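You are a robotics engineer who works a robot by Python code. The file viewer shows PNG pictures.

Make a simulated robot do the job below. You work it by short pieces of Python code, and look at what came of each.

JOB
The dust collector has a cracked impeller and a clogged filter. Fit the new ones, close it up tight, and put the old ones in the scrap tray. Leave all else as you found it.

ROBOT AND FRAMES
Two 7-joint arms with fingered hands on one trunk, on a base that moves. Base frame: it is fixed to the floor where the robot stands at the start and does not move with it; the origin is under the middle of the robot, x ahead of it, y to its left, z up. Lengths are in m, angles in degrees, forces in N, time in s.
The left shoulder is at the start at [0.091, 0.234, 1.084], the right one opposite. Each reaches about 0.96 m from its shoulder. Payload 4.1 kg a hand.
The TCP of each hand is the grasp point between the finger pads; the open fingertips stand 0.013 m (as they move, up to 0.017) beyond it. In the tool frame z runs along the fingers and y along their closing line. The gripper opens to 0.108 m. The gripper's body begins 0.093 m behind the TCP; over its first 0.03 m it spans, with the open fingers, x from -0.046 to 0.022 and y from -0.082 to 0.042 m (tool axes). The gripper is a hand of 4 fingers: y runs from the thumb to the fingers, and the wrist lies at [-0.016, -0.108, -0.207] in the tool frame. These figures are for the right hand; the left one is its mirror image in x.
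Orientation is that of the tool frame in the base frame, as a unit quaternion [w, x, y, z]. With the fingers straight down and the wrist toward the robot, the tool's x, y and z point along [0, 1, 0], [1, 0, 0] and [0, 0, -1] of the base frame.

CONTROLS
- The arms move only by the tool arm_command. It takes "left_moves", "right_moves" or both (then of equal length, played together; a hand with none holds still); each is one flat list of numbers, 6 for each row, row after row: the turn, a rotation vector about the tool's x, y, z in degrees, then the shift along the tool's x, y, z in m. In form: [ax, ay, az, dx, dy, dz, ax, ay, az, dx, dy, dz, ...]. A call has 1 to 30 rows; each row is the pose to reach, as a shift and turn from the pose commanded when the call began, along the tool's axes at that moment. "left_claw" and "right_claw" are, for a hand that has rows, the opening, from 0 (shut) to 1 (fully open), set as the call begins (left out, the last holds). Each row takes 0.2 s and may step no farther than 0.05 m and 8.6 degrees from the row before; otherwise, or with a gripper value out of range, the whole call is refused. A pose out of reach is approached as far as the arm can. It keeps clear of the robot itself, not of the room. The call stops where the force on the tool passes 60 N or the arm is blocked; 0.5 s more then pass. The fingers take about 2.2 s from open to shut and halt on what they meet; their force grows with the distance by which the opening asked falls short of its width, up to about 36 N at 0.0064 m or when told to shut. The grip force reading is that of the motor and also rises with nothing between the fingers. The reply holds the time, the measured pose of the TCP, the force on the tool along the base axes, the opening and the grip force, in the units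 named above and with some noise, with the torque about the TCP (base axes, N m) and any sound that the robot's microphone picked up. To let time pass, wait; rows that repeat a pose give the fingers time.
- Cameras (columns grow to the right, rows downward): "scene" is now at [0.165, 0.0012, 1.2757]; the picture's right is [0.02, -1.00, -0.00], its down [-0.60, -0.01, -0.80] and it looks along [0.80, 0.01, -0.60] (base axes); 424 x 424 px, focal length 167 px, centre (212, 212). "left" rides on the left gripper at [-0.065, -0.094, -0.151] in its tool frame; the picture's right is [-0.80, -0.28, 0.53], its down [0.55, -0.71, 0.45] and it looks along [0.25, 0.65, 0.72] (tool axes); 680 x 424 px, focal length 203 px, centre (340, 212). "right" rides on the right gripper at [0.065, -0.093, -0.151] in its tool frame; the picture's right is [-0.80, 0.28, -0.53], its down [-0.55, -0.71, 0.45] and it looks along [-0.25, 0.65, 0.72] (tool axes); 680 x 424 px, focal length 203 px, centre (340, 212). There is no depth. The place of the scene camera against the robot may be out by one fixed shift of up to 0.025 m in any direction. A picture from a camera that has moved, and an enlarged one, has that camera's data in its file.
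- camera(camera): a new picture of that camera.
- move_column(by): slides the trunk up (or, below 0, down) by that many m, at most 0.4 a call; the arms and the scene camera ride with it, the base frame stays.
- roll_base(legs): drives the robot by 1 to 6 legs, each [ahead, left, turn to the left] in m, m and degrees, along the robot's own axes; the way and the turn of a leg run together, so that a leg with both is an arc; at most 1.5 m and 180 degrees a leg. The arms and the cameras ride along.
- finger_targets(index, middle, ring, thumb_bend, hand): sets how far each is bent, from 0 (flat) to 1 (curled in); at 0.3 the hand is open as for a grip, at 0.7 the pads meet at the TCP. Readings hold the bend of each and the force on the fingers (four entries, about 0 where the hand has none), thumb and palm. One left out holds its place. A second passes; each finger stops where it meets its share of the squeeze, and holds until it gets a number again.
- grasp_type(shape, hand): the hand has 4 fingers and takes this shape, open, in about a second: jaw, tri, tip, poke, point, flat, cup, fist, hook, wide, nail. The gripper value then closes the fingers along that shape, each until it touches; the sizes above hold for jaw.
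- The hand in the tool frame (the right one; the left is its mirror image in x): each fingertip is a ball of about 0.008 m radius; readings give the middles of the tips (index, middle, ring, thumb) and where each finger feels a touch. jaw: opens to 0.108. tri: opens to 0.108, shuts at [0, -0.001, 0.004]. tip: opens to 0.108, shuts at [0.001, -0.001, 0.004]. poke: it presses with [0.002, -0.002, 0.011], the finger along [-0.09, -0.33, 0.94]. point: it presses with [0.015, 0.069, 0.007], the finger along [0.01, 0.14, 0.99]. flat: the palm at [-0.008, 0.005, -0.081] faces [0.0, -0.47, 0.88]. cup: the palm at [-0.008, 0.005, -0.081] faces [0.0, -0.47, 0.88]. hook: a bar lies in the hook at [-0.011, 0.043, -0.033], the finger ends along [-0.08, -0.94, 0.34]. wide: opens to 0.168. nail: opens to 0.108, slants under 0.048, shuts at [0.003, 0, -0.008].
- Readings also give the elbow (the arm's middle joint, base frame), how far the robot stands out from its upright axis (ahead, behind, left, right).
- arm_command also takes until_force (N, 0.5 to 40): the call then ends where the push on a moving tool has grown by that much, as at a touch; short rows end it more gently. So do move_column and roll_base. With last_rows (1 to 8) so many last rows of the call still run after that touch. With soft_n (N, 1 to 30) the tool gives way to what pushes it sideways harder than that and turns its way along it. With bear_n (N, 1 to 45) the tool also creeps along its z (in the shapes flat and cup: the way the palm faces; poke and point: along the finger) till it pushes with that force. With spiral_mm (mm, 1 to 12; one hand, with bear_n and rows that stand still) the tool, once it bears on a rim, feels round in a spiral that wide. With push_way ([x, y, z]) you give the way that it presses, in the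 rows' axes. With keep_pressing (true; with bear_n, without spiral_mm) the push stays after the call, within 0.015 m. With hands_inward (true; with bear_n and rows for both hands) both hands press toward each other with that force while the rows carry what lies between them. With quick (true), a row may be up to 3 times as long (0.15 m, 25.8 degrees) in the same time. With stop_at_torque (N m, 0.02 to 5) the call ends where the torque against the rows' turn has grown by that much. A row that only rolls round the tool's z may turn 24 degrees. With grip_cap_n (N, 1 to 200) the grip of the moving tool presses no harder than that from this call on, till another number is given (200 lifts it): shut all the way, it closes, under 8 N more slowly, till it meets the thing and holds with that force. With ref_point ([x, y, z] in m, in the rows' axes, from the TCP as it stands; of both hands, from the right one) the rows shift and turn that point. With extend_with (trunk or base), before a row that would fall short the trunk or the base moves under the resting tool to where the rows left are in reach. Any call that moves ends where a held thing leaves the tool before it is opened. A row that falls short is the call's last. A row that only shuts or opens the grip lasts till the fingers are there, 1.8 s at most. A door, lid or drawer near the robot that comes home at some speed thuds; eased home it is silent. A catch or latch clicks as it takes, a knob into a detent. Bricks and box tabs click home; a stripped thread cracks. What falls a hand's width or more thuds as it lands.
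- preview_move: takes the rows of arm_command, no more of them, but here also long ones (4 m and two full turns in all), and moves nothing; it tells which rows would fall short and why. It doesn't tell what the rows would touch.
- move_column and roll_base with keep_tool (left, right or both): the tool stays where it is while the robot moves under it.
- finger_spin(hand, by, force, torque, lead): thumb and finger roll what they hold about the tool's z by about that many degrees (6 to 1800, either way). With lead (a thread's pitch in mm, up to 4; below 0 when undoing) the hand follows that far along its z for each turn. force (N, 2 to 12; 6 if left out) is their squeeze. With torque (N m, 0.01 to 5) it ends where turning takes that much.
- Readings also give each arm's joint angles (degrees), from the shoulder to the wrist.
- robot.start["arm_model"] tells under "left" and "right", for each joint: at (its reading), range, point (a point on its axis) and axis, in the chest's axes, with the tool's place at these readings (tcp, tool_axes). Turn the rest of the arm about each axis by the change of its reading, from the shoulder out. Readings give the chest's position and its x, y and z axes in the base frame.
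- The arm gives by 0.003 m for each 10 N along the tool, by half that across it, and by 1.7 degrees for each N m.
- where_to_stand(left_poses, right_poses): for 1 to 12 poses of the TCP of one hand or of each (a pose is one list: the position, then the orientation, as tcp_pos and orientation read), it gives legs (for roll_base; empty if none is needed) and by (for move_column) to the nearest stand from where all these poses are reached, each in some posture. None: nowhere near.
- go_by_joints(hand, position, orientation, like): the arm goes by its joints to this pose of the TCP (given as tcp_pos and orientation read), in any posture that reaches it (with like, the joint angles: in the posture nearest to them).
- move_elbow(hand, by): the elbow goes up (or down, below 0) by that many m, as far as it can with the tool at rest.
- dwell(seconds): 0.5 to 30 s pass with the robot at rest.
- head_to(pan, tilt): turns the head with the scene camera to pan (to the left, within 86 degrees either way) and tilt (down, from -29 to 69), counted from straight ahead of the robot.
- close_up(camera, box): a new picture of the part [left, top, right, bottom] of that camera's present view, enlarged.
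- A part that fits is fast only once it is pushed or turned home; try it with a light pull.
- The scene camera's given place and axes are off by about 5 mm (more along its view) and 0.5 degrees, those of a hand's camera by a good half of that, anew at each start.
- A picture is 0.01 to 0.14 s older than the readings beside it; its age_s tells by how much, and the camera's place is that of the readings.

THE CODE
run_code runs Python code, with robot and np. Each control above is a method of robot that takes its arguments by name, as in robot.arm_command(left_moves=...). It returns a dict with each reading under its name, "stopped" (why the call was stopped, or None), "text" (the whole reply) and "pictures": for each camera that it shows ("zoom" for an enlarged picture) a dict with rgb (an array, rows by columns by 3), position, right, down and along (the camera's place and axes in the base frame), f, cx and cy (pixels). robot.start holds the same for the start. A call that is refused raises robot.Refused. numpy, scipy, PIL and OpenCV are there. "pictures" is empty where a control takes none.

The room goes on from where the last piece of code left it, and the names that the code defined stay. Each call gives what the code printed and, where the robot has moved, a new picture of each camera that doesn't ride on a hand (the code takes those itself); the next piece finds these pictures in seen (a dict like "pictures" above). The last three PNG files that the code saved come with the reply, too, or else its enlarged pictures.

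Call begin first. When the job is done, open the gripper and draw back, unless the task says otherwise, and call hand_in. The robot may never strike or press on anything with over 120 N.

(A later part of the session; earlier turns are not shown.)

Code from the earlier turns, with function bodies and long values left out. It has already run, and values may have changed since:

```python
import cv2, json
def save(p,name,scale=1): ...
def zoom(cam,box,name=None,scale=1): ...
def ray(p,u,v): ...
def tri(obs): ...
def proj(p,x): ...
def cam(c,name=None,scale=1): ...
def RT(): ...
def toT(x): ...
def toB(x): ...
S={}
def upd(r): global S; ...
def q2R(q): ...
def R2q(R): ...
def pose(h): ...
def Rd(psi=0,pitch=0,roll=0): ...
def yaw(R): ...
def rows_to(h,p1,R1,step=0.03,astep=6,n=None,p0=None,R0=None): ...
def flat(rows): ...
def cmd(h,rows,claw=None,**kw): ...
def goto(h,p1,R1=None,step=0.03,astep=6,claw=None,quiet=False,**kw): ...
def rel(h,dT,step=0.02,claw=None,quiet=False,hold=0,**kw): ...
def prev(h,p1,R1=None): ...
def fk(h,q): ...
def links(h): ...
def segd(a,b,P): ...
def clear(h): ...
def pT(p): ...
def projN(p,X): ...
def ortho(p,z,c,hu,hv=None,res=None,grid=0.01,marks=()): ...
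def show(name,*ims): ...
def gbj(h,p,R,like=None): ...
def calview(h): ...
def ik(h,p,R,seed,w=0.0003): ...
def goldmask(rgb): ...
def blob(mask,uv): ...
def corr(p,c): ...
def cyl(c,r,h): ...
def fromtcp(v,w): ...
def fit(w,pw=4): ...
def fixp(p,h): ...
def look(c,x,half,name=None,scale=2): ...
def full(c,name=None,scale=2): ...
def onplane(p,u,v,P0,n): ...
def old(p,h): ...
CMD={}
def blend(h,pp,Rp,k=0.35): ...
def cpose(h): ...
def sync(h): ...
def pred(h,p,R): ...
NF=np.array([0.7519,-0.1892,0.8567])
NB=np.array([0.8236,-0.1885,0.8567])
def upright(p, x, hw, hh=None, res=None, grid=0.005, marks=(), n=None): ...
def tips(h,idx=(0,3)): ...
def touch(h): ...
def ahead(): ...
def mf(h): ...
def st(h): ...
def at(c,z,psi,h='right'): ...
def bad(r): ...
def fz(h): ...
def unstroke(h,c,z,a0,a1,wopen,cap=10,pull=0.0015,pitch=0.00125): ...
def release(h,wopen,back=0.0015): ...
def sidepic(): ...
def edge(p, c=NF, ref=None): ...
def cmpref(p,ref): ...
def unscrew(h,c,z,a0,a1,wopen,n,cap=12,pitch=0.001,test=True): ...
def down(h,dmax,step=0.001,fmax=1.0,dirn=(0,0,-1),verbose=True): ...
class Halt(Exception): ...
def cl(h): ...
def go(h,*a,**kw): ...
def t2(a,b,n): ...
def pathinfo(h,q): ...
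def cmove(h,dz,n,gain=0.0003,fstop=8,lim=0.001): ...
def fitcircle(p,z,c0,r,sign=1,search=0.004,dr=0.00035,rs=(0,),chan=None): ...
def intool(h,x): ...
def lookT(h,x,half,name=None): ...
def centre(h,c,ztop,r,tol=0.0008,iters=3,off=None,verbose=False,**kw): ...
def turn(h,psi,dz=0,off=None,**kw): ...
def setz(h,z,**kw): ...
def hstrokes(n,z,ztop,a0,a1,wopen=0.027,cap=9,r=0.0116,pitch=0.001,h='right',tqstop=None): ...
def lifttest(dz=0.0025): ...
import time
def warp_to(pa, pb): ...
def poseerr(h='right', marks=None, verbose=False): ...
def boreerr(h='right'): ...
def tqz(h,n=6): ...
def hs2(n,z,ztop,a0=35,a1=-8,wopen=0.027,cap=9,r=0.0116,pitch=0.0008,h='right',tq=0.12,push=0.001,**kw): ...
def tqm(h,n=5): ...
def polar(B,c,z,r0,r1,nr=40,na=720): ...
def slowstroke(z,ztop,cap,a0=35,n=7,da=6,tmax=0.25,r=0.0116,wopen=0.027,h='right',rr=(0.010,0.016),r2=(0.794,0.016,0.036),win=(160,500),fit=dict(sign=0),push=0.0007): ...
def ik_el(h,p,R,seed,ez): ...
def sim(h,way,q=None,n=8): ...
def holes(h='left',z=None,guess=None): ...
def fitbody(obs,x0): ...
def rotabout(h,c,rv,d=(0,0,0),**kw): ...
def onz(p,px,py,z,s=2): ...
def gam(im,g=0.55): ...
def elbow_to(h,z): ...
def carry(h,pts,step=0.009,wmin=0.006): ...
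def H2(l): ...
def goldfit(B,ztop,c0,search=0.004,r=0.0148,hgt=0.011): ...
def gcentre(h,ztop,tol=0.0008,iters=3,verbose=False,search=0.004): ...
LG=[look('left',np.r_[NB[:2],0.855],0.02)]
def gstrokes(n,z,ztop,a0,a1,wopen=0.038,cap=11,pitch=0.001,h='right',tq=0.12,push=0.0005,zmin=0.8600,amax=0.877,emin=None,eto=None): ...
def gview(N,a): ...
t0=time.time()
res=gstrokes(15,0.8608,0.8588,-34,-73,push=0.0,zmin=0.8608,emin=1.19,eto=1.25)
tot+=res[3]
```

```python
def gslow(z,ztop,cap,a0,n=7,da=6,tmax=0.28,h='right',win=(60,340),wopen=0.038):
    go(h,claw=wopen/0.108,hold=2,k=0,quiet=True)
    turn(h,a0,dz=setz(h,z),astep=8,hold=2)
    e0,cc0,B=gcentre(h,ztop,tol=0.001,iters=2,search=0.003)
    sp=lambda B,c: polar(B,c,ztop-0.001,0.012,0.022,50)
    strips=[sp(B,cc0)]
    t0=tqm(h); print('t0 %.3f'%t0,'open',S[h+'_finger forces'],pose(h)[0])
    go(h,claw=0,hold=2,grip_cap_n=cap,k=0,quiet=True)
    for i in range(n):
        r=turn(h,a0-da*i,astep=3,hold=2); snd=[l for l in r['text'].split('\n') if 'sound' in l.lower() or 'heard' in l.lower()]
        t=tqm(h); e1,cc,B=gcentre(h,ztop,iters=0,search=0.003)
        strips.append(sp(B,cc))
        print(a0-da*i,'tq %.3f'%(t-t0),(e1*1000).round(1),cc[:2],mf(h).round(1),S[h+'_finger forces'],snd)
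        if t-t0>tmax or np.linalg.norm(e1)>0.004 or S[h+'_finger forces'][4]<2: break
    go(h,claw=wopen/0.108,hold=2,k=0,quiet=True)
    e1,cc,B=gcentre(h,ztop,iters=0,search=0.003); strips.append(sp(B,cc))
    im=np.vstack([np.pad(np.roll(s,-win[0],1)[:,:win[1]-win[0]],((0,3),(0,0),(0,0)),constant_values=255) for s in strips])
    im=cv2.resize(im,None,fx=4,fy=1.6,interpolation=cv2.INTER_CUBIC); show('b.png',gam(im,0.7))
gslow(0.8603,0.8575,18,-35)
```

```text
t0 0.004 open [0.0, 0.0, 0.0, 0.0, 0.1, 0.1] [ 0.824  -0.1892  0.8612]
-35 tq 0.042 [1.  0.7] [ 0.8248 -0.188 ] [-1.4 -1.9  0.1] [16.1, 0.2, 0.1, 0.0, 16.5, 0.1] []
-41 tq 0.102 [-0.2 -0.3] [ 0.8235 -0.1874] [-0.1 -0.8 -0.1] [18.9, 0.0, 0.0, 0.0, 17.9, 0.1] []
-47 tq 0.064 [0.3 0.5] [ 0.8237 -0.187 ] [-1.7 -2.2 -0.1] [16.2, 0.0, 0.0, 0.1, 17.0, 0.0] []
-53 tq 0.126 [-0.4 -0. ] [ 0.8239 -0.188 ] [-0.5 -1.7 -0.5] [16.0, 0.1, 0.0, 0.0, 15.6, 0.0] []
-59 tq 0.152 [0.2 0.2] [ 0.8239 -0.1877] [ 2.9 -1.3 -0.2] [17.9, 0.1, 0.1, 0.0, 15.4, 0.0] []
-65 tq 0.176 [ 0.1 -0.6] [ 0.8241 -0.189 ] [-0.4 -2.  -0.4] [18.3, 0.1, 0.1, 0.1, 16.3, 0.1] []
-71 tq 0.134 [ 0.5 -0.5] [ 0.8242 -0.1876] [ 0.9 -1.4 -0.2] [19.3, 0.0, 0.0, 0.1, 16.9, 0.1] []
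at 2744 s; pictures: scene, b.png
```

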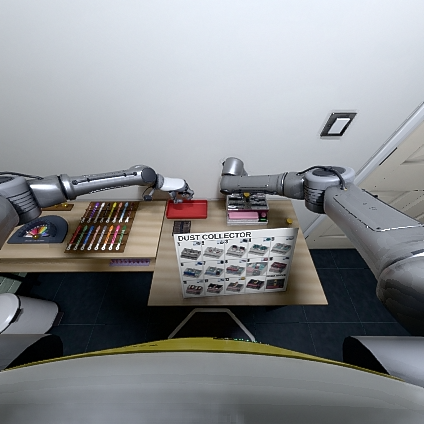

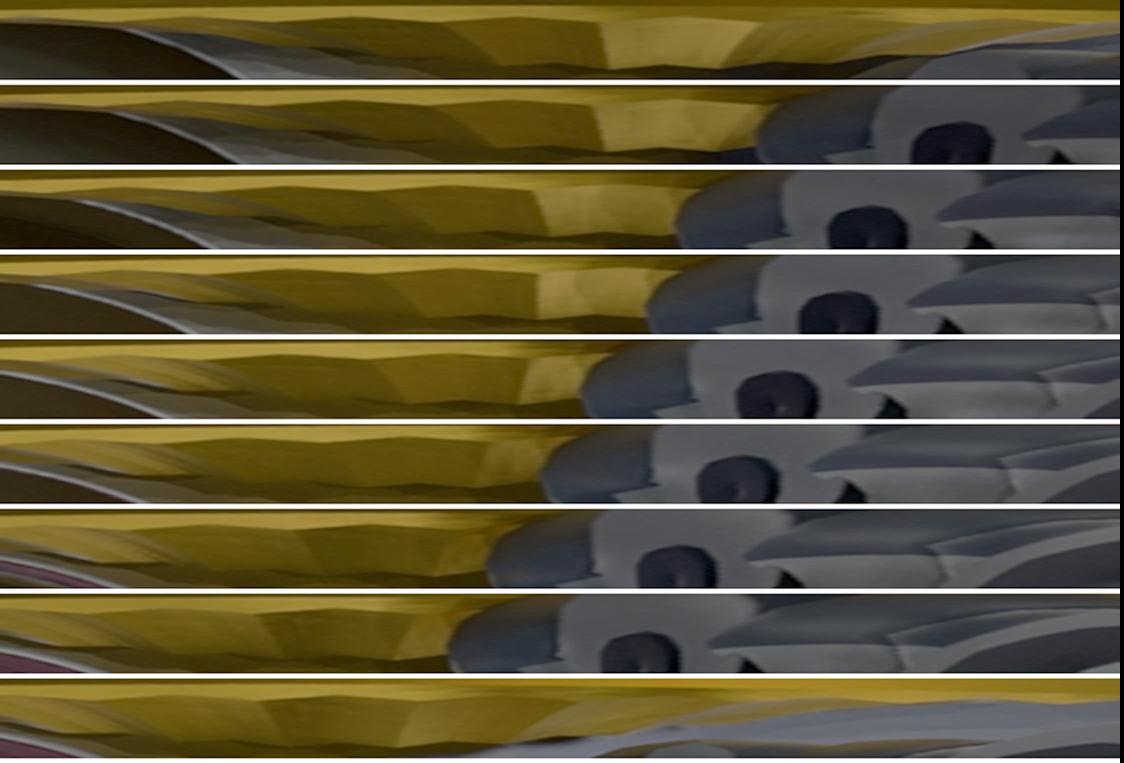

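```python
gslow(0.8600,0.8575,20,-35,tmax=0.3)
```

```text
t0 -0.016 open [0.0, 0.0, 0.0, 0.0, 0.1, 0.1] [ 0.8251 -0.1871  0.8602]
-35 tq 0.150 [0.1 0.7] [ 0.8247 -0.1866] [ 3.5 -0.8 -0.1] [23.2, 0.0, 0.1, 0.1, 18.4, 0.0] []
-41 tq 0.326 [0.  0.9] [ 0.8248 -0.1864] [ 3.1  0.2 -0.1] [26.5, 0.0, 0.0, 0.1, 20.3, 0.1] []
at 2761 s; pictures: scene, b.png
```

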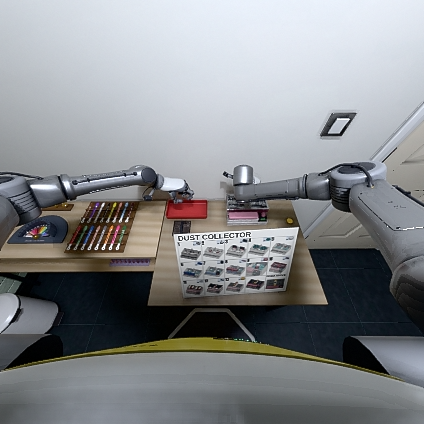

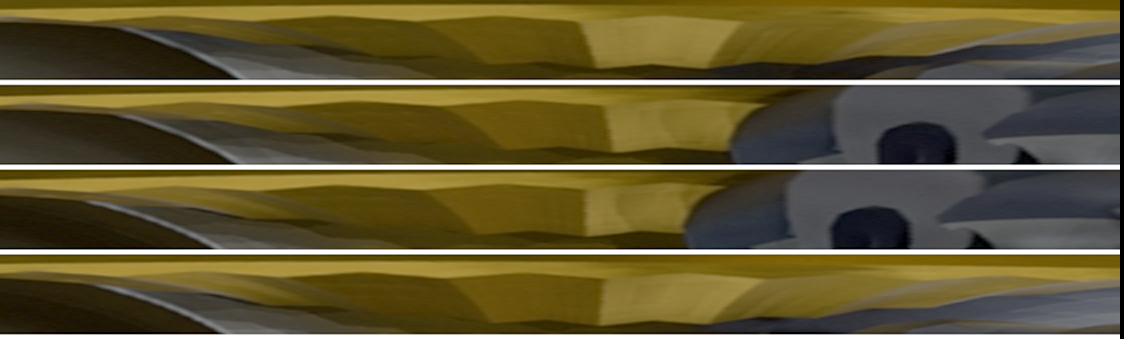

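```python
gslow(0.8618,0.8575,18,-35,tmax=0.3)
```

```text
t0 0.002 open [0.0, 0.1, 0.0, 0.0, 0.1, 0.1] [ 0.8263 -0.1868  0.8627]
-35 tq 0.044 [-0.6  0.2] [ 0.825  -0.1857] [ 1.  -0.   5.2] [7.2, 0.0, 0.1, 0.1, 6.1, 0.0] []
-41 tq 0.076 [-0.6 -0.3] [ 0.8252 -0.1856] [ 2.  -0.6  5.8] [8.2, 0.0, 0.0, 0.0, 5.9, 0.1] []
-47 tq -0.000 [0.  0.7] [ 0.8261 -0.1869] [-1.5 -1.   6.3] [6.5, 0.0, 0.1, 0.0, 6.2, 0.0] []
-53 tq 0.098 [-0.5  0.6] [ 0.8259 -0.1867] [ 0.5 -1.   5.5] [6.7, 0.1, 0.0, 0.1, 5.8, 0.0] []
-59 tq 0.080 [-0.9  1.2] [ 0.8246 -0.1851] [ 1.9 -0.7  6.2] [6.9, 0.1, 0.0, 0.1, 5.7, 0.0] []
-65 tq 0.052 [-0.8  1.3] [ 0.8247 -0.185 ] [ 0.6 -1.4  7.3] [6.3, 0.1, 0.0, 0.0, 5.8, 0.0] []
-71 tq 0.092 [-1.   0.2] [ 0.8251 -0.1866] [ 2.7 -1.   5.6] [7.8, 0.0, 0.0, 0.0, 5.2, 0.0] []
at 2789 s; pictures: scene, b.png
```

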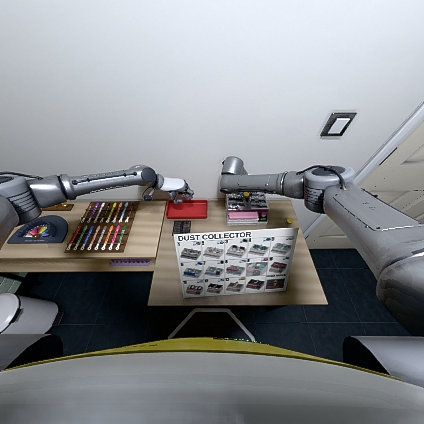

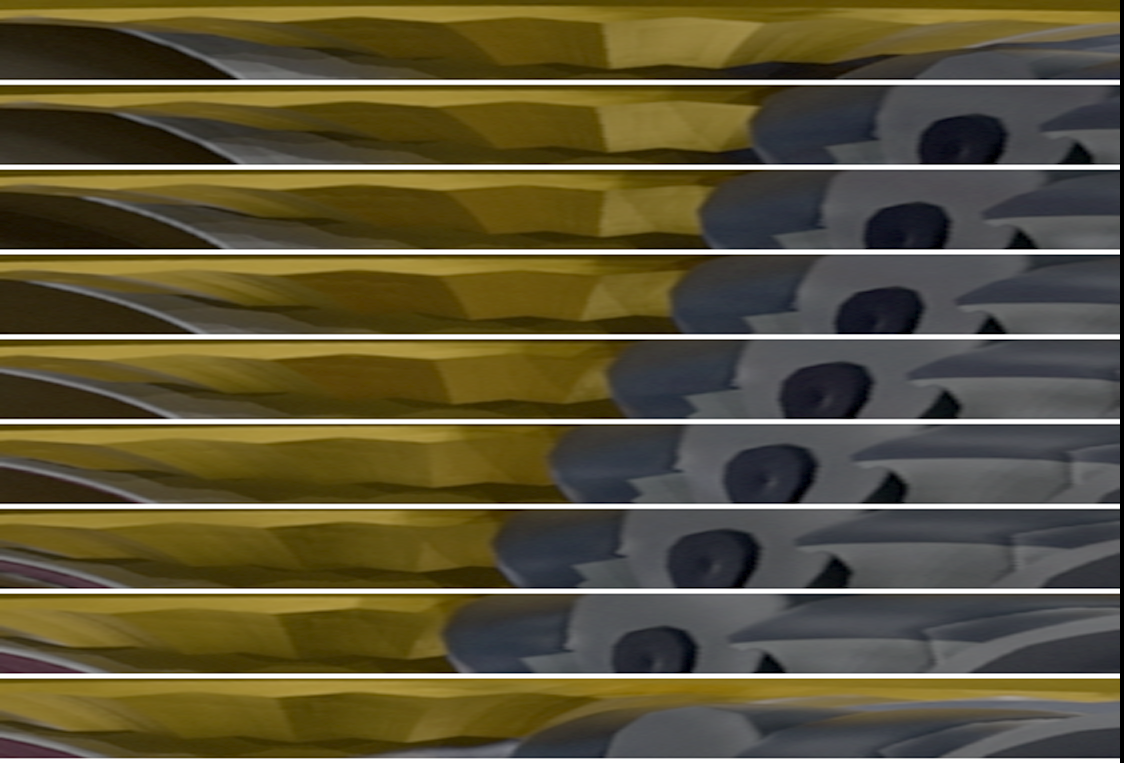

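```python
gslow(0.8602,0.8575,18,-35,tmax=0.3); print(S['text'][-600:])
```

```text
t0 0.012 open [0.0, 0.0, 0.0, 0.0, 3.3, 0.1] [ 0.8251 -0.1884  0.8594]
-35 tq -0.020 [0.6 0.7] [ 0.8244 -0.1866] [-1.3 -0.6  3.3] [19.2, 0.0, 0.0, 0.1, 27.8, 0.0] []
-41 tq 0.280 [-0.2  0.6] [ 0.8238 -0.1871] [-0.9 -1.9  3.3] [23.2, 0.1, 0.1, 0.1, 26.6, 0.0] []
-47 tq 0.334 [-0.   0.9] [ 0.824 -0.187] [ 0.4 -0.8  3.2] [24.7, 0.0, 0.0, 0.1, 28.3, 0.0] []
0.0275, -0.0065, -0.066], [-0.001, -0.0216, 0.0016]]
right_touch: [[0.0004, 0.0148, 0.0039], -, -, [0.0009, -0.0179, 0.0043]]
right_joint angles: [63.4, 31.2, -94.2, 76.2, 38.8, -75.7, 124.3]
right_elbow: [0.5983, -0.2086, 1.2169]
right joints allow a turn about the tool's z of: [50.0, -130.0]
trunk travel left (down, up): [-0.855, 0.085]
robot x, y, heading: [0.0933, 0.0237, 13.7]
stands out: [0.773, 0.289, 0.532, 0.427]
chest position: [0.1024, 0.0262, 1.349]
chest axes: [[0.9696, 0.2445, -0.0046], [-0.2445, 0.9696, -0.0005], [0.0044, 0.0016, 1.0]]
head pan, tilt: [0.1, 55.0]
stops so far: 1
at 2805 s; pictures: scene, b.png
```

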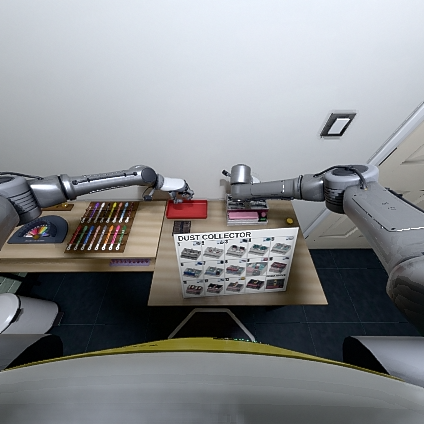

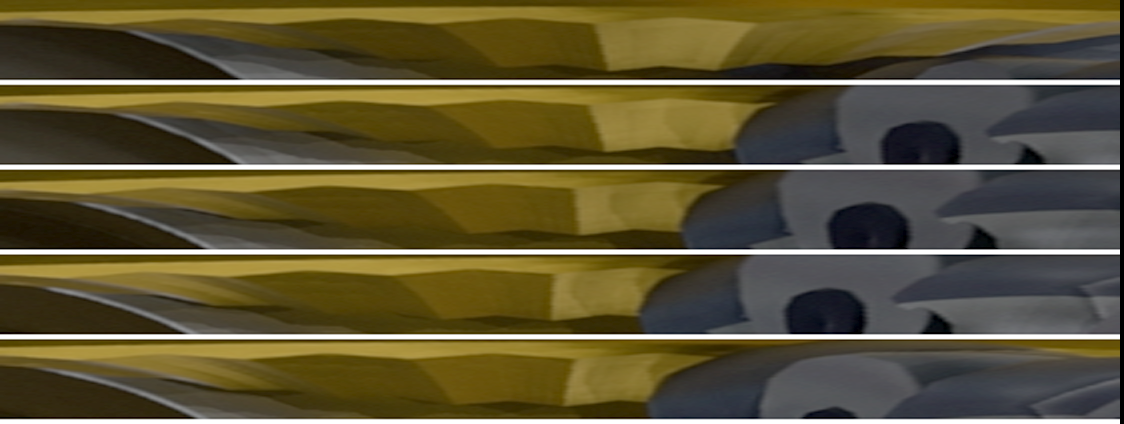

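```python
go('right',d=[0,0,0.0025],hold=3,claw=0.038/0.108,k=0)
go('right',d=[0,0,0.03],step=0.008,hold=0,k=0)
L=look('left',np.r_[NB[:2],0.855],0.02); LB_final=L
go('right',np.r_[0.78,-0.22,0.93],Rd(-15),step=0.02,hold=0,quiet=True)
go('right',np.r_[0.75,-0.27,0.98],Rd(15),step=0.025,hold=1,quiet=True); clear('right')
go('left',np.r_[0.75,0.16,1.0],Rd(-75,-12),hold=1,quiet=True); clear('left')
upd(robot.roll_base(legs=[[0,-0.097,0]])); print(S['stopped'])
upd(robot.move_column(by=-0.06)); print(S['stopped'])
sync('left'); sync('right'); st('right'); clear('right'); clear('left')
print(toT(np.r_[S['robot x, y, heading'][:2],0]),S['robot x, y, heading'],S['chest position'])
show('b.png',gam(upright(L,np.r_[NB[:2],0.854],0.022),0.7))
for ez in (1.2,1.15):
    sim('right',[ez,(0.715,-0.416,0.88,15),(0.715,-0.416,0.88,100),(0.715,-0.416,0.773,100),(0.715,-0.416,0.89,100),(0.752,-0.189,0.88,105),(0.752,-0.189,0.86,105),(0.752,-0.189,0.86,52)])
```

```text
right t=2806.2 p=[ 0.8253 -0.1869  0.8596] yaw=-46.8 z=[-0.001  0.006] F=[ 0.8 -0.3  0. ] Fm=[ 0.  -0.3  0. ] Tq=[ 0.03 -0.01  0.02] w=0.0354 ff=[0.0, 0.0, 0.0, 0.1, 0.0, 0.1] ahead=0.869
   >> stops so far: 1
right t=2807.4 p=[ 0.8275 -0.1867  0.8909] yaw=-46.8 z=[0.    0.006] F=[-0.6  0.1  1.1] Fm=[-0.6  0.1  1.1] Tq=[-0.03 -0.03  0.03] w=0.0354 ff=[0.1, 0.0, 0.1, 0.1, 0.1, 0.0] ahead=0.870
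   >> stops so far: 1
right q [71.0, 67.7, -103.1, 109.9, 29.0, -35.3, 81.1] elb [ 0.44 -0.53  1.35] wr [ 0.65 -0.31  1.19] board d: upper 0.39 fore 0.20 hand 0.18
left q [59.6, 59.0, -70.2, 98.5, 108.7, -35.5, -41.1] elb [0.46 0.5  1.29] wr [0.72 0.31 1.18] board d: upper 0.42 fore 0.32 hand 0.25
None
None
right t=2815.7 p=[ 0.7504 -0.365   0.9192] yaw=14.8 z=[-0.001  0.004] F=[ 0.1 -0.9 -0.1] Fm=[ 0.1 -0.9 -0.1] Tq=[-0.03 -0.    0.02] w=0.0354 ff=[0.0, 0.0, 0.0, 0.0, 0.0, 0.0] ahead=0.805
   >> stops so far: 1
right q [70.9, 67.6, -103.1, 109.7, 28.8, -35.3, 81.3] elb [ 0.44 -0.62  1.29] wr [ 0.64 -0.41  1.13] board d: upper 0.39 fore 0.19 hand 0.18
left q [59.8, 58.9, -70.3, 98.4, 108.9, -35.5, -41.1] elb [0.46 0.4  1.23] wr [0.72 0.21 1.12] board d: upper 0.32 fore 0.24 hand 0.23
[ 0.1022 -0.0972  0.    ] [0.1232, -0.0687, 14.4] [0.1234, -0.0673, 1.2889]
 elbow [ 48.  64. -70. 111.  37. -49.  59.] [ 0.4  -0.64  1.2 ]
(0.715, -0.416, 0.88, 15) [ 41.  68. -70. 110.  32. -42.  58.] err 0.0000 elb [ 0.36 -0.66  1.19] board 0.19 jump 1
(0.715, -0.416, 0.88, 100) [ 55.  59. -66.  79. 118. -67. -82.] err 0.0000 elb [ 0.44 -0.6   1.21] board 0.21 jump 28
(0.715, -0.416, 0.773, 100) [ 50.  48. -66.  64. 116. -65. -93.] err 0.0000 elb [ 0.45 -0.56  1.15] board 0.26 jump 3
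(0.715, -0.416, 0.89, 100) [ 56.  60. -65.  80. 118. -67. -81.] err 0.0000 elb [ 0.44 -0.61  1.22] board 0.26 jump 3
(0.752, -0.189, 0.88, 105) [ 65.  37. -71.  75. 110. -62. -68.] err 0.0000 elb [ 0.53 -0.47  1.19] board 0.19 jump 3
(0.752, -0.189, 0.86, 105) [ 64.  36. -71.  73. 110. -61. -69.] err 0.0000 elb [ 0.52 -0.47  1.18] board 0.18 jump 0
(0.752, -0.189, 0.86, 52) [ 53.  43. -73.  97.  54. -41.  18.] err 0.0000 elb [ 0.47 -0.53  1.14] board 0.14 jump 13
 elbow [ 39.  59. -55. 111.  38. -57.  49.] [ 0.38 -0.63  1.15]
(0.715, -0.416, 0.88, 15) [ 31.  64. -55. 110.  35. -49.  48.] err 0.0000 elb [ 0.34 -0.65  1.15] board 0.19 jump 1
(0.715, -0.416, 0.88, 100) [ 49.  57. -55.  80. 111. -72. -79.] err 0.0000 elb [ 0.43 -0.6   1.18] board 0.21 jump 21
(0.715, -0.416, 0.773, 100) [ 46.  47. -56.  64. 108. -69. -91.] err 0.0000 elb [ 0.44 -0.56  1.13] board 0.25 jump 3
(0.715, -0.416, 0.89, 100) [ 50.  57. -54.  81. 111. -72. -79.] err 0.0000 elb [ 0.43 -0.61  1.19] board 0.26 jump 3
(0.752, -0.189, 0.88, 105) [ 60.  35. -61.  75. 102. -67. -65.] err 0.0000 elb [ 0.51 -0.47  1.16] board 0.18 jump 3
(0.752, -0.189, 0.86, 105) [ 59.  34. -62.  73. 102. -67. -67.] err 0.0000 elb [ 0.51 -0.47  1.15] board 0.17 jump 0
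(0.752, -0.189, 0.86, 52) [ 45.  39. -60.  97.  53. -50.  10.] err 0.0000 elb [ 0.45 -0.52  1.1 ] board 0.12 jump 11
at 2816 s; pictures: scene, b.png
```

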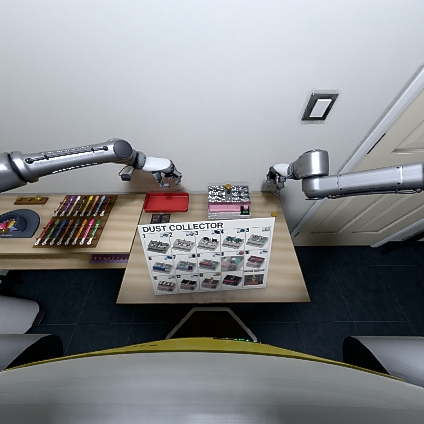

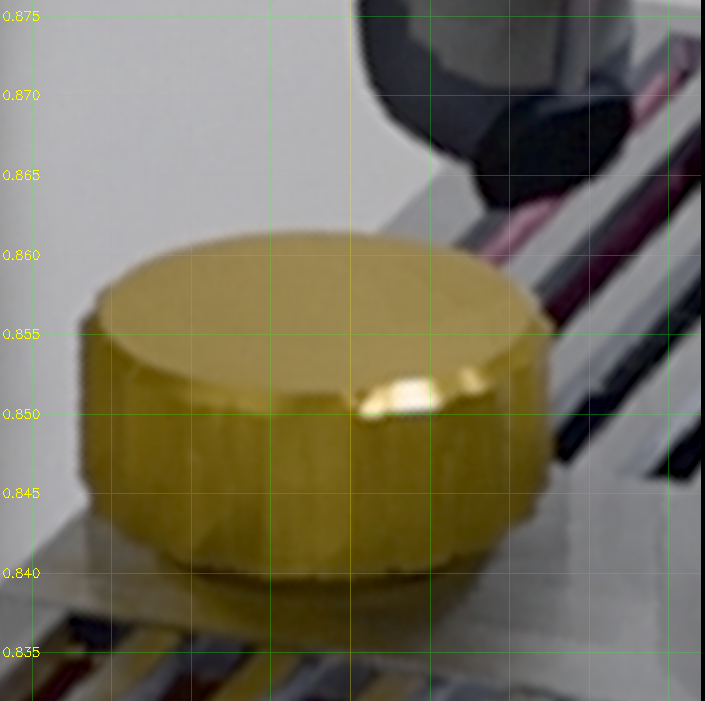

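```python
elbow_to('right',1.14)
go('right',np.r_[0.715,-0.416,0.87],Rd(20),step=0.025,hold=0,claw=0.040/0.108,quiet=True)
go('right',np.r_[0.715,-0.416,0.85],Rd(95),astep=4,hold=1,quiet=True); clear('right')
go('right',*at([0.715,-0.416],0.795,95),step=0.015,hold=3)
e,cc,B=gcentre('right',0.7725,verbose=True,search=0.007,iters=1)
go('right',d=[0,0,setz('right',0.779)],hold=2,k=0,quiet=True)
e,cc,B=gcentre('right',0.7725,verbose=True)
hit=down('right',0.009,step=0.0012,fmax=1.0)
go('right',d=[0,0,0.001],hold=2,k=0,quiet=True)
e,cc,B=gcentre('right',0.7725,verbose=True,iters=2)
show('b.png',B['rgb'],ortho(B,0.7725,cc,0.03,marks=[np.r_[cc[:2],0.0135]]+[np.r_[x[:2],0.008] for x in tips('right')]))
```

```text
right q [38.2, 58.6, -54.2, 110.4, 37.9, -57.1, 48.4] elb [ 0.38 -0.63  1.15] wr [ 0.65 -0.41  1.13] board d: upper 0.36 fore 0.19 hand 0.18
right q [49.8, 57.6, -61.0, 80.3, 112.6, -63.8, -77.5] elb [ 0.43 -0.61  1.18] wr [ 0.74 -0.52  1.06] board d: upper 0.34 fore 0.28 hand 0.27
right t=2824.3 p=[ 0.7137 -0.4156  0.7953] yaw=94.9 z=[ 0.004 -0.002] F=[-0.1  0.2  0.5] Fm=[ 0.2  0.  -0.1] Tq=[ 0.01 -0.    0.01] w=0.0372 ff=[0.1, 0.0, 0.1, 0.0, 0.0, 0.0] ahead=0.803
   >> stops so far: 1
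gc [ 0.7146 -0.4159  0.7725] [0.9 0.2] 0.26
gc [ 0.7142 -0.4172  0.7725] [-0.6 -0.6] 0.23
gc [ 0.7159 -0.4154  0.7725] [-0.3 -0.7] 0.25
down [(0.7775, -0.1), (0.778, 0.1), (0.7751, 0.1), (0.7748, 0.2), (0.7741, 1.1)] cmd [ 0.7152 -0.4153  0.7734] hit True
right t=2830.8 p=[ 0.7165 -0.4142  0.7741] yaw=94.9 z=[ 0.004 -0.002] F=[ 0.2 -1.4 -0.3] Fm=[-0.  -0.1  1.1] Tq=[0.   0.01 0.02] w=0.0388 ff=[0.1, 0.1, 0.0, 0.0, 0.0, 0.0] ahead=0.804
   >> stops so far: 1
gc [ 0.7153 -0.4173  0.7725] [-0.9 -0.9] 0.25
gc [ 0.7152 -0.416   0.7725] [0.4 0.4] 0.27
at 2832 s; pictures: scene, b.png
```

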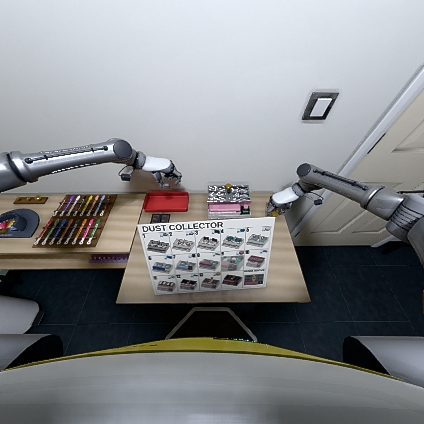

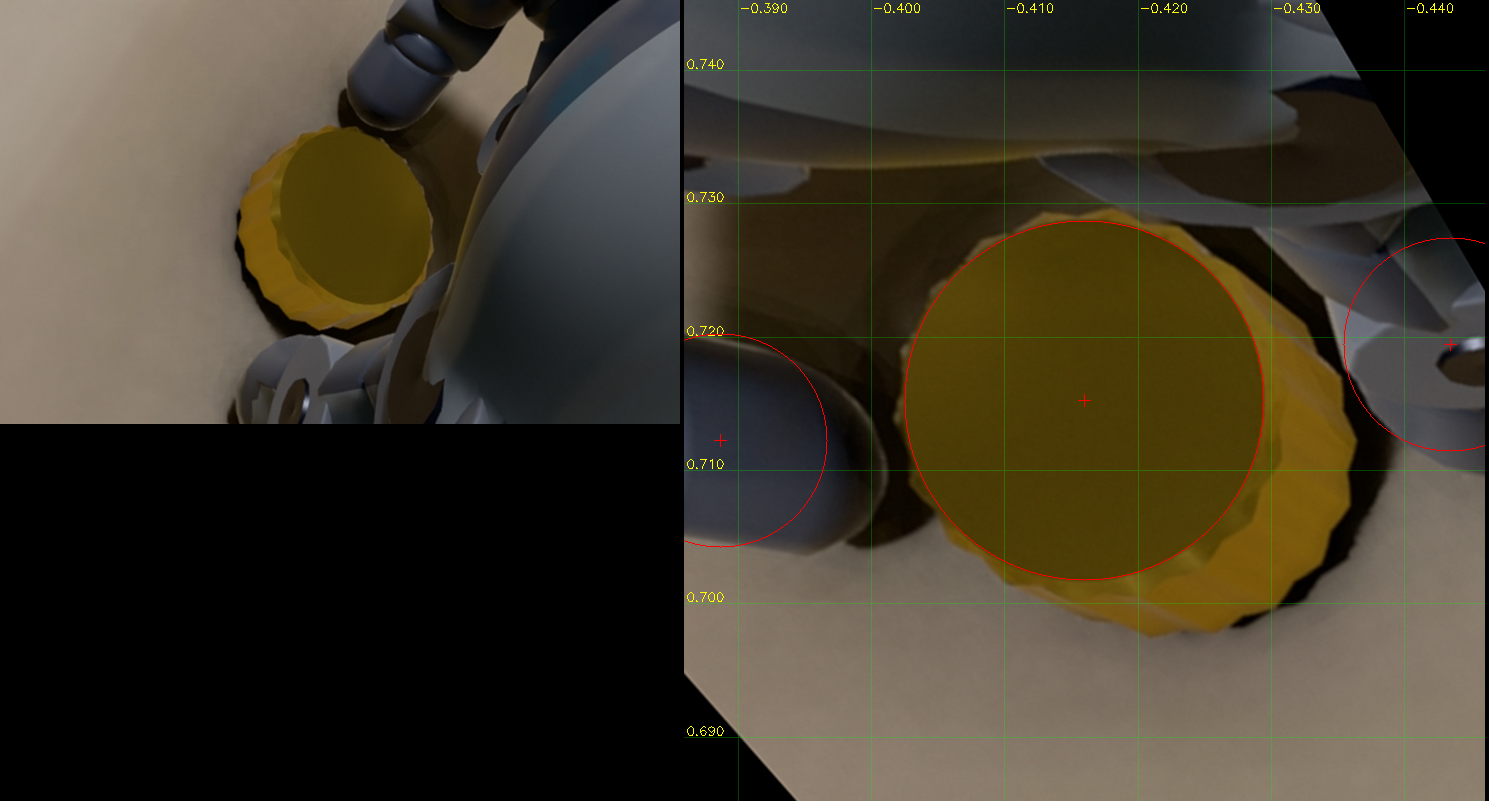

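```python
go('right',d=[0,0,-0.001],hold=1,k=0,quiet=True)
go('right',claw=0,hold=4,grip_cap_n=10,k=0)
e,cc,G0=gcentre('right',0.7725,verbose=True,iters=0); NO=intool('right',cc); print('in tool',NO)
go('right',d=[0,0,0.02],step=0.005,hold=1,k=0,quiet=True)
ok=carry('right',[(0.715,-0.41,0.885,95),(0.75,-0.25,0.90,95)],step=0.015,wmin=0.015)
go('left',np.r_[0.76,0.05,0.90],Rd(-72,-12),hold=0,quiet=True); clear('left')
OFF=np.array([NO[0],NO[1],0])
go('right',*at(NF,0.90,95),step=0.012,hold=3); clear('right')
P,R=pose('right'); G1=lookT('right',P,0.028); w=warp_to(G0,G1)
B=lookT('right',np.r_[NF[:2],0.875],0.035)
cs,rs_,ss=fitcircle(B,0.8545,NF,0.002,sign=0,search=0.003); 
cn_,sc=goldfit(B,P[2]-NO[2]-0.0005,P); print('stud',cs,ss,'nut',cn_,sc,intool('right',cn_),P)
show('b.png',gam(ortho(B,0.8545,NF,0.015,marks=[np.r_[cs[:2],0.002]]),0.7),gam(ortho(B,cn_[2],cn_,0.02,marks=[np.r_[cn_[:2],0.0135]]),0.7))
show('c.png',gam(np.dstack([G0['rgb'][...,0],w[...,0],w[...,0]]),0.7))
```

```text
right t=2834.9 p=[ 0.7148 -0.4158  0.7746] yaw=94.9 z=[ 0.002 -0.   ] F=[1.1 1.  2.4] Fm=[-0.3  0.8  2.5] Tq=[0.08 0.01 0.  ] w=0.0206 ff=[12.6, 0.0, 0.0, 0.0, 9.5, 0.0] ahead=0.803
    touch [[0.001, 0.0149, 0.0059], None, None, [-0.0019, -0.0149, 0.0019]]
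   >> stops so far: 1
gc [ 0.715  -0.4165  0.7725] [ 0.1 -0.1] 0.20
in tool [-0.0001 -0.0007  0.0021]
[ 0.7166 -0.4109  0.886 ] 0.0204 [9.7, 0.0, 0.1, 0.0, 9.8, 0.0] ([0.0006, 0.0134, 0.0047], [-0.0013, -0.0161, 0.0026]) board 0.29 ahead 0.803
[ 0.7513 -0.2505  0.8983] 0.0204 [9.7, 0.0, 0.1, 0.0, 9.8, 0.0] ([0.0018, 0.0124, 0.0044], [-0.0012, -0.0145, 0.0014]) board 0.22 ahead 0.833
left q [57.8, 55.0, -72.4, 95.2, 104.0, -31.0, -38.3] elb [0.47 0.39 1.2 ] wr [0.73 0.2  1.08] board d: upper 0.30 fore 0.21 hand 0.24
right t=2845.2 p=[ 0.7524 -0.1895  0.9017] yaw=94.9 z=[ 0.004 -0.002] F=[ 0.2  0.1 -0.5] Fm=[ 0.1  0.2 -1.2] Tq=[-0.03  0.02 -0.02] w=0.0193 ff=[9.9, 0.1, 0.1, 0.1, 10.0, 0.0] ahead=0.835
    touch [[0.0007, 0.0137, 0.004], None, None, [-0.0008, -0.0148, 0.0021]]
   >> stops so far: 1
right q [63.0, 41.6, -68.4, 85.2, 102.3, -56.3, -51.0] elb [ 0.51 -0.5   1.19] wr [ 0.77 -0.29  1.11] board d: upper 0.26 fore 0.20 hand 0.24
stud [ 0.7497 -0.1916  0.8545] 5.74557 nut [ 0.7529 -0.1896  0.8991] 0.21411190564567978 [-0.0005 -0.0002  0.0026] [ 0.7524 -0.1895  0.9017]
at 2845 s; pictures: scene, b.png, c.png
```

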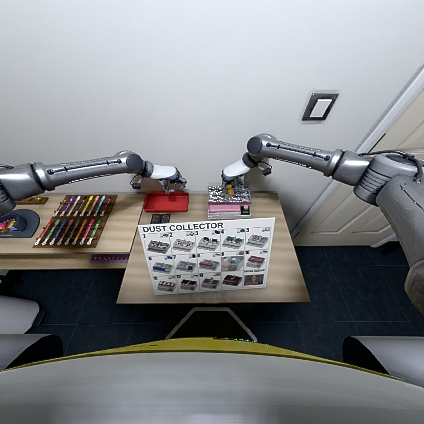

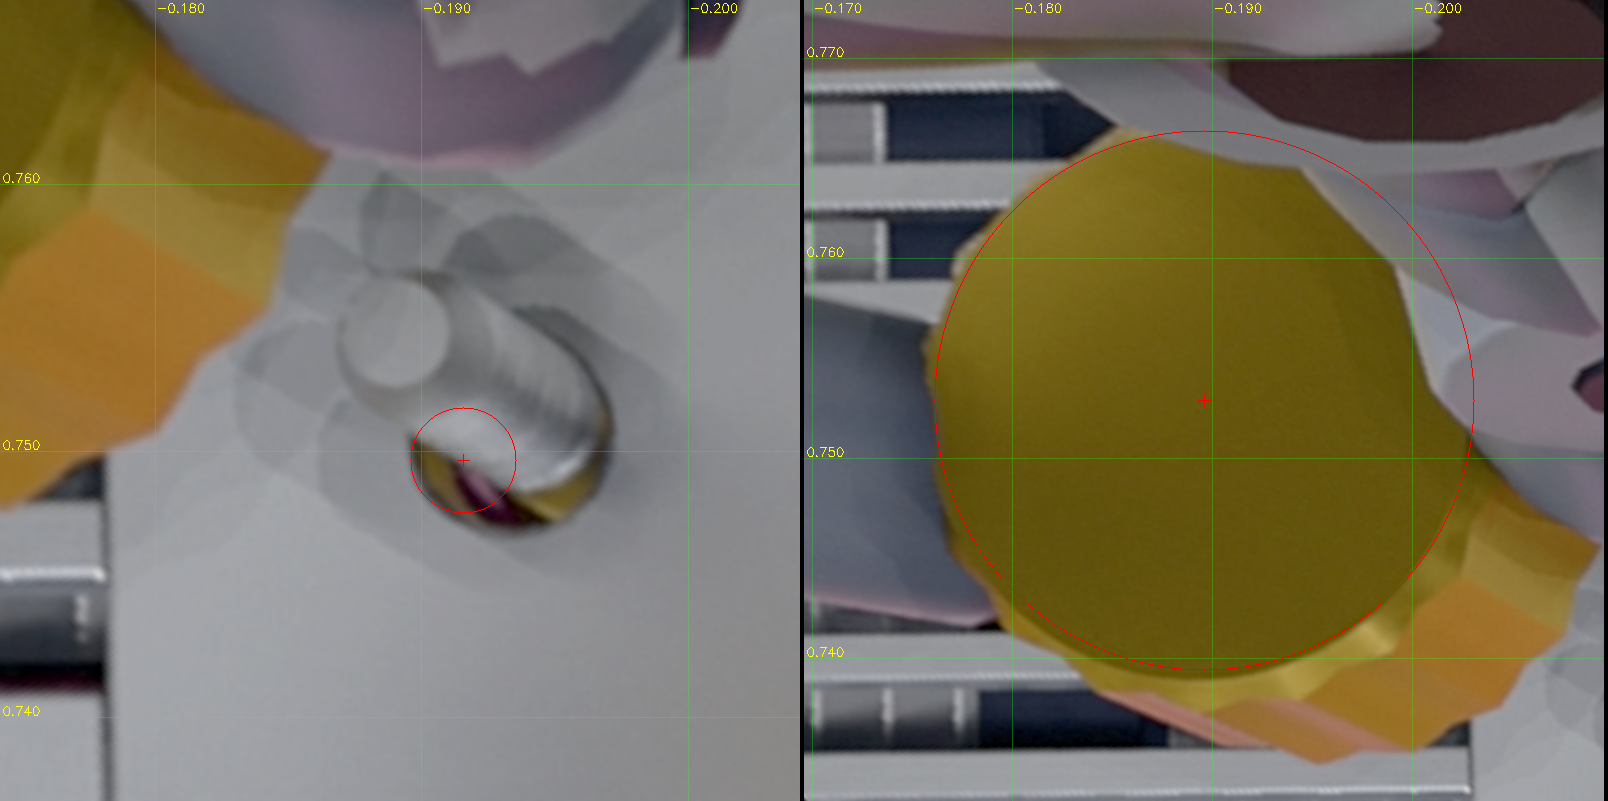

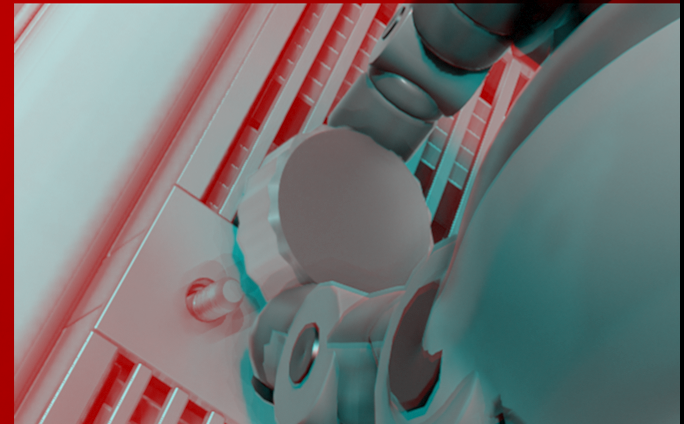

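```python
go('right',d=[0.0017,0.0005,-0.027],step=0.008,hold=3,k=0)
L0=look('left',np.r_[NF[:2],0.86],0.02); B=lookT('right',np.r_[NF[:2],0.86],0.03)
show('b.png',gam(upright(L0,np.r_[NF[:2],0.858],0.024),0.7),gam(upright(B,np.r_[NF[:2],0.858],0.024),0.7))
```

```text
right t=2846.7 p=[ 0.7525 -0.1886  0.874 ] yaw=95.1 z=[-0.002 -0.002] F=[-0.7  0.2 -0.3] Fm=[-0.1 -0.  -0.4] Tq=[-0.    0.03  0.  ] w=0.0193 ff=[9.9, 0.0, 0.0, 0.0, 9.9, 0.0] ahead=0.836
    touch [[0.0012, 0.0132, 0.0039], None, None, [-0.0007, -0.0155, 0.002]]
   >> stops so far: 1
at 2847 s; pictures: scene, b.png
```

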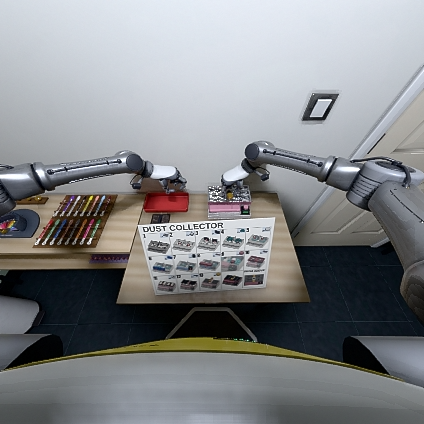

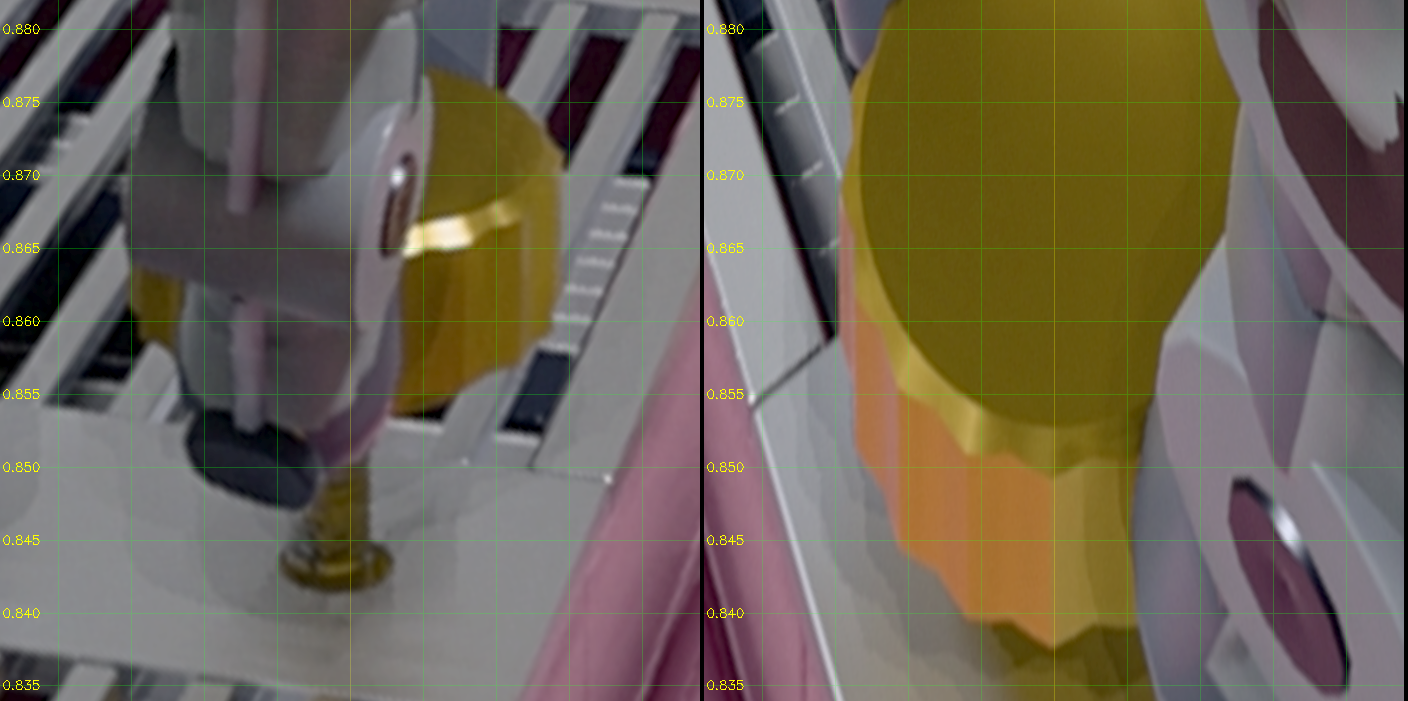

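```python
go('right',d=[0.001,0.0,-0.001],hold=1,k=0,quiet=True)
hit=down('right',0.013,step=0.001,fmax=1.3)
L=look('left',np.r_[NF[:2],0.86],0.02)
show('b.png',gam(upright(L0,np.r_[NF[:2],0.858],0.024),0.7),gam(upright(L,np.r_[NF[:2],0.858],0.024),0.7))
```

```text
down [(0.8693, -0.0), (0.8681, -0.1), (0.867, -0.0), (0.8668, 0.3), (0.8651, -0.2), (0.8632, -1.8), (0.863, -0.2), (0.8618, 2.1)] cmd [ 0.7547 -0.1884  0.8626] hit True
right t=2855.1 p=[ 0.7535 -0.1883  0.8618] yaw=95.1 z=[-0.002 -0.002] F=[-2.3 -1.2  3.5] Fm=[-1.6 -1.4  1.8] Tq=[ 0.06  0.03 -0.01] w=0.0198 ff=[9.1, 0.0, 0.1, 0.0, 10.8, 0.0] ahead=0.837
    touch [[0.0011, 0.0132, 0.0033], None, None, [-0.0016, -0.0143, 0.0028]]
   >> stops so far: 1
at 2855 s; pictures: scene, b.png
```

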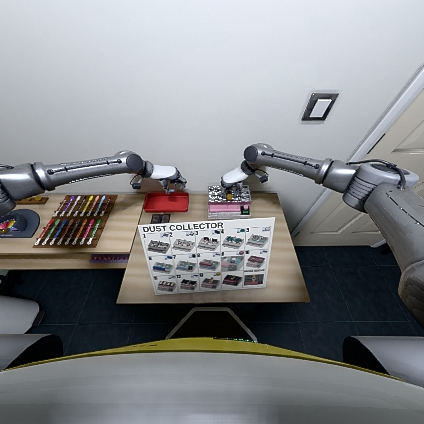

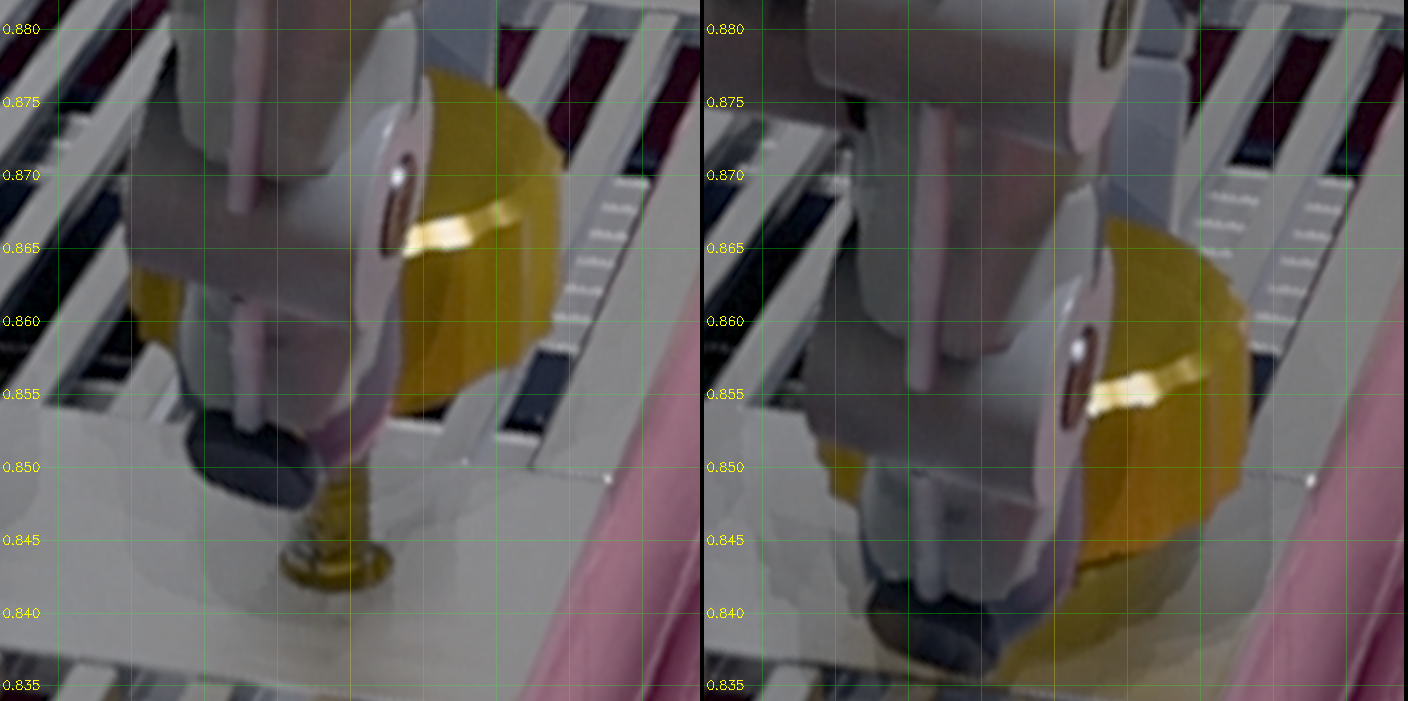

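```python
go('right',d=[-0.0005,-0.0005,-0.0003],hold=2,k=0,quiet=True)
turn('right',53,dz=-0.0002,astep=4,hold=3); st('right'); clear('right')
OFF=np.array([0,-0.0005,0])
go('right',claw=0.038/0.108,hold=2,k=0)
LG=[look('left',np.r_[NF[:2],0.855],0.02)]
res=gstrokes(10,0.863,0.8615,104,53,push=0.0008); tot=42+res[3]; print(res,tot)
gview(NF,53)
```

```text
right t=2859.1 p=[ 0.7553 -0.1888  0.8627] yaw=53.1 z=[-0.005  0.003] F=[-1.  -1.1  0.6] Fm=[-0.3 -1.3  0.8] Tq=[0.03 0.   0.03] w=0.02 ff=[8.8, 0.0, 0.0, 0.1, 10.5, 0.0] ahead=0.820
    touch [[0.0016, 0.0128, 0.0034], None, None, [-0.0012, -0.0152, 0.002]]
   >> stops so far: 1
right q [53.9, 44.1, -73.1, 97.8, 55.8, -41.1, 16.4] elb [ 0.48 -0.53  1.15] wr [ 0.7  -0.28  1.07] board d: upper 0.27 fore 0.14 hand 0.18
right t=2861.0 p=[ 0.7556 -0.1885  0.8625] yaw=53.1 z=[-0.008  0.002] F=[-0.6  0.4  0.6] Fm=[-0.2 -0.2  0.3] Tq=[-0.04  0.01 -0.03] w=0.0386 ff=[0.0, 0.0, 0.0, 0.0, 0.0, 0.0] ahead=0.820
   >> stops so far: 1
z 0.8618 y 53 open 0.1 c0 [ 0.7541 -0.1874] e0 [ 0.5 -0.4] F [-1.  -0.   0.3] tq 0.06 ff 6.6 7.4 -> 8.7 9.6 w 0.0257 ah 0.856 0.820 cl 0.14
z 0.8608 y 53 open 0.1 c0 [ 0.7527 -0.1903] e0 [ 0.5 -0.2] F [-1.5  0.3  0.2] tq 0.02 ff 7.5 7.2 -> 9.8 9.3 w 0.0248 ah 0.855 0.820 cl 0.15
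z 0.8609 y 53 open 0.1 c0 [ 0.7544 -0.1881] e0 [-0.1 -0.1] F [-1.2  2.1 -0.2] tq -0.02 ff 10.2 10.2 -> 10.2 9.6 w 0.0235 ah 0.856 0.820 cl 0.15
z 0.8628 y 53 open 0.1 c0 [ 0.7529 -0.1897] e0 [-0.5 -1. ] F [0.9 0.4 0.1] tq 0.02 ff 10.8 8.4 -> 9.8 9.4 w 0.0234 ah 0.855 0.819 cl 0.15
z 0.8612 y 53 open 0.1 c0 [ 0.7536 -0.1872] e0 [0.8 0.9] F [2.1 1.5 1. ] tq 0.00 ff 7.6 7.4 -> 11.1 8.7 w 0.0219 ah 0.854 0.820 cl 0.16
z 0.8609 y 53 open 0.1 c0 [ 0.7526 -0.1875] e0 [-0.6 -0.9] F [ 2.5 -0.5 -0.1] tq 0.00 ff 10.2 9.0 -> 10.1 9.6 w 0.0225 ah 0.856 0.820 cl 0.16
z 0.8618 y 53 open 0.1 c0 [ 0.7537 -0.1887] e0 [0.3 0.5] F [0.1 2.4 0.9] tq 0.02 ff 10.7 9.6 -> 11.0 9.8 w 0.0206 ah 0.854 0.820 cl 0.16
z 0.8630 y 53 open 0.1 c0 [ 0.7531 -0.1892] e0 [-0.4 -0.4] F [1.3 0.  0.1] tq 0.03 ff 10.0 9.4 -> 4.2 3.5 w 0.0262 ah 0.854 0.820 cl 0.16
z 0.8599 y 53 open 0.1 c0 [ 0.7531 -0.1888] e0 [0.3 1. ] F [ 1.5 -0.6  1.6] tq 0.05 ff 8.4 9.0 -> 9.4 8.5 w 0.0253 ah 0.855 0.819 cl 0.16
z 0.8617 y 53 open 0.1 c0 [ 0.7536 -0.188 ] e0 [0.2 0.8] F [ 1.6  2.4 -0.1] tq 0.01 ff 11.8 9.1 -> 11.7 9.0 w 0.0234 ah 0.855 0.820 cl 0.16
('more', 0.8617533333333334, 0.8602533333333334, np.float64(508.5298896129092)) 550.5298896129092
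at 2952 s; pictures: scene, b.png
```

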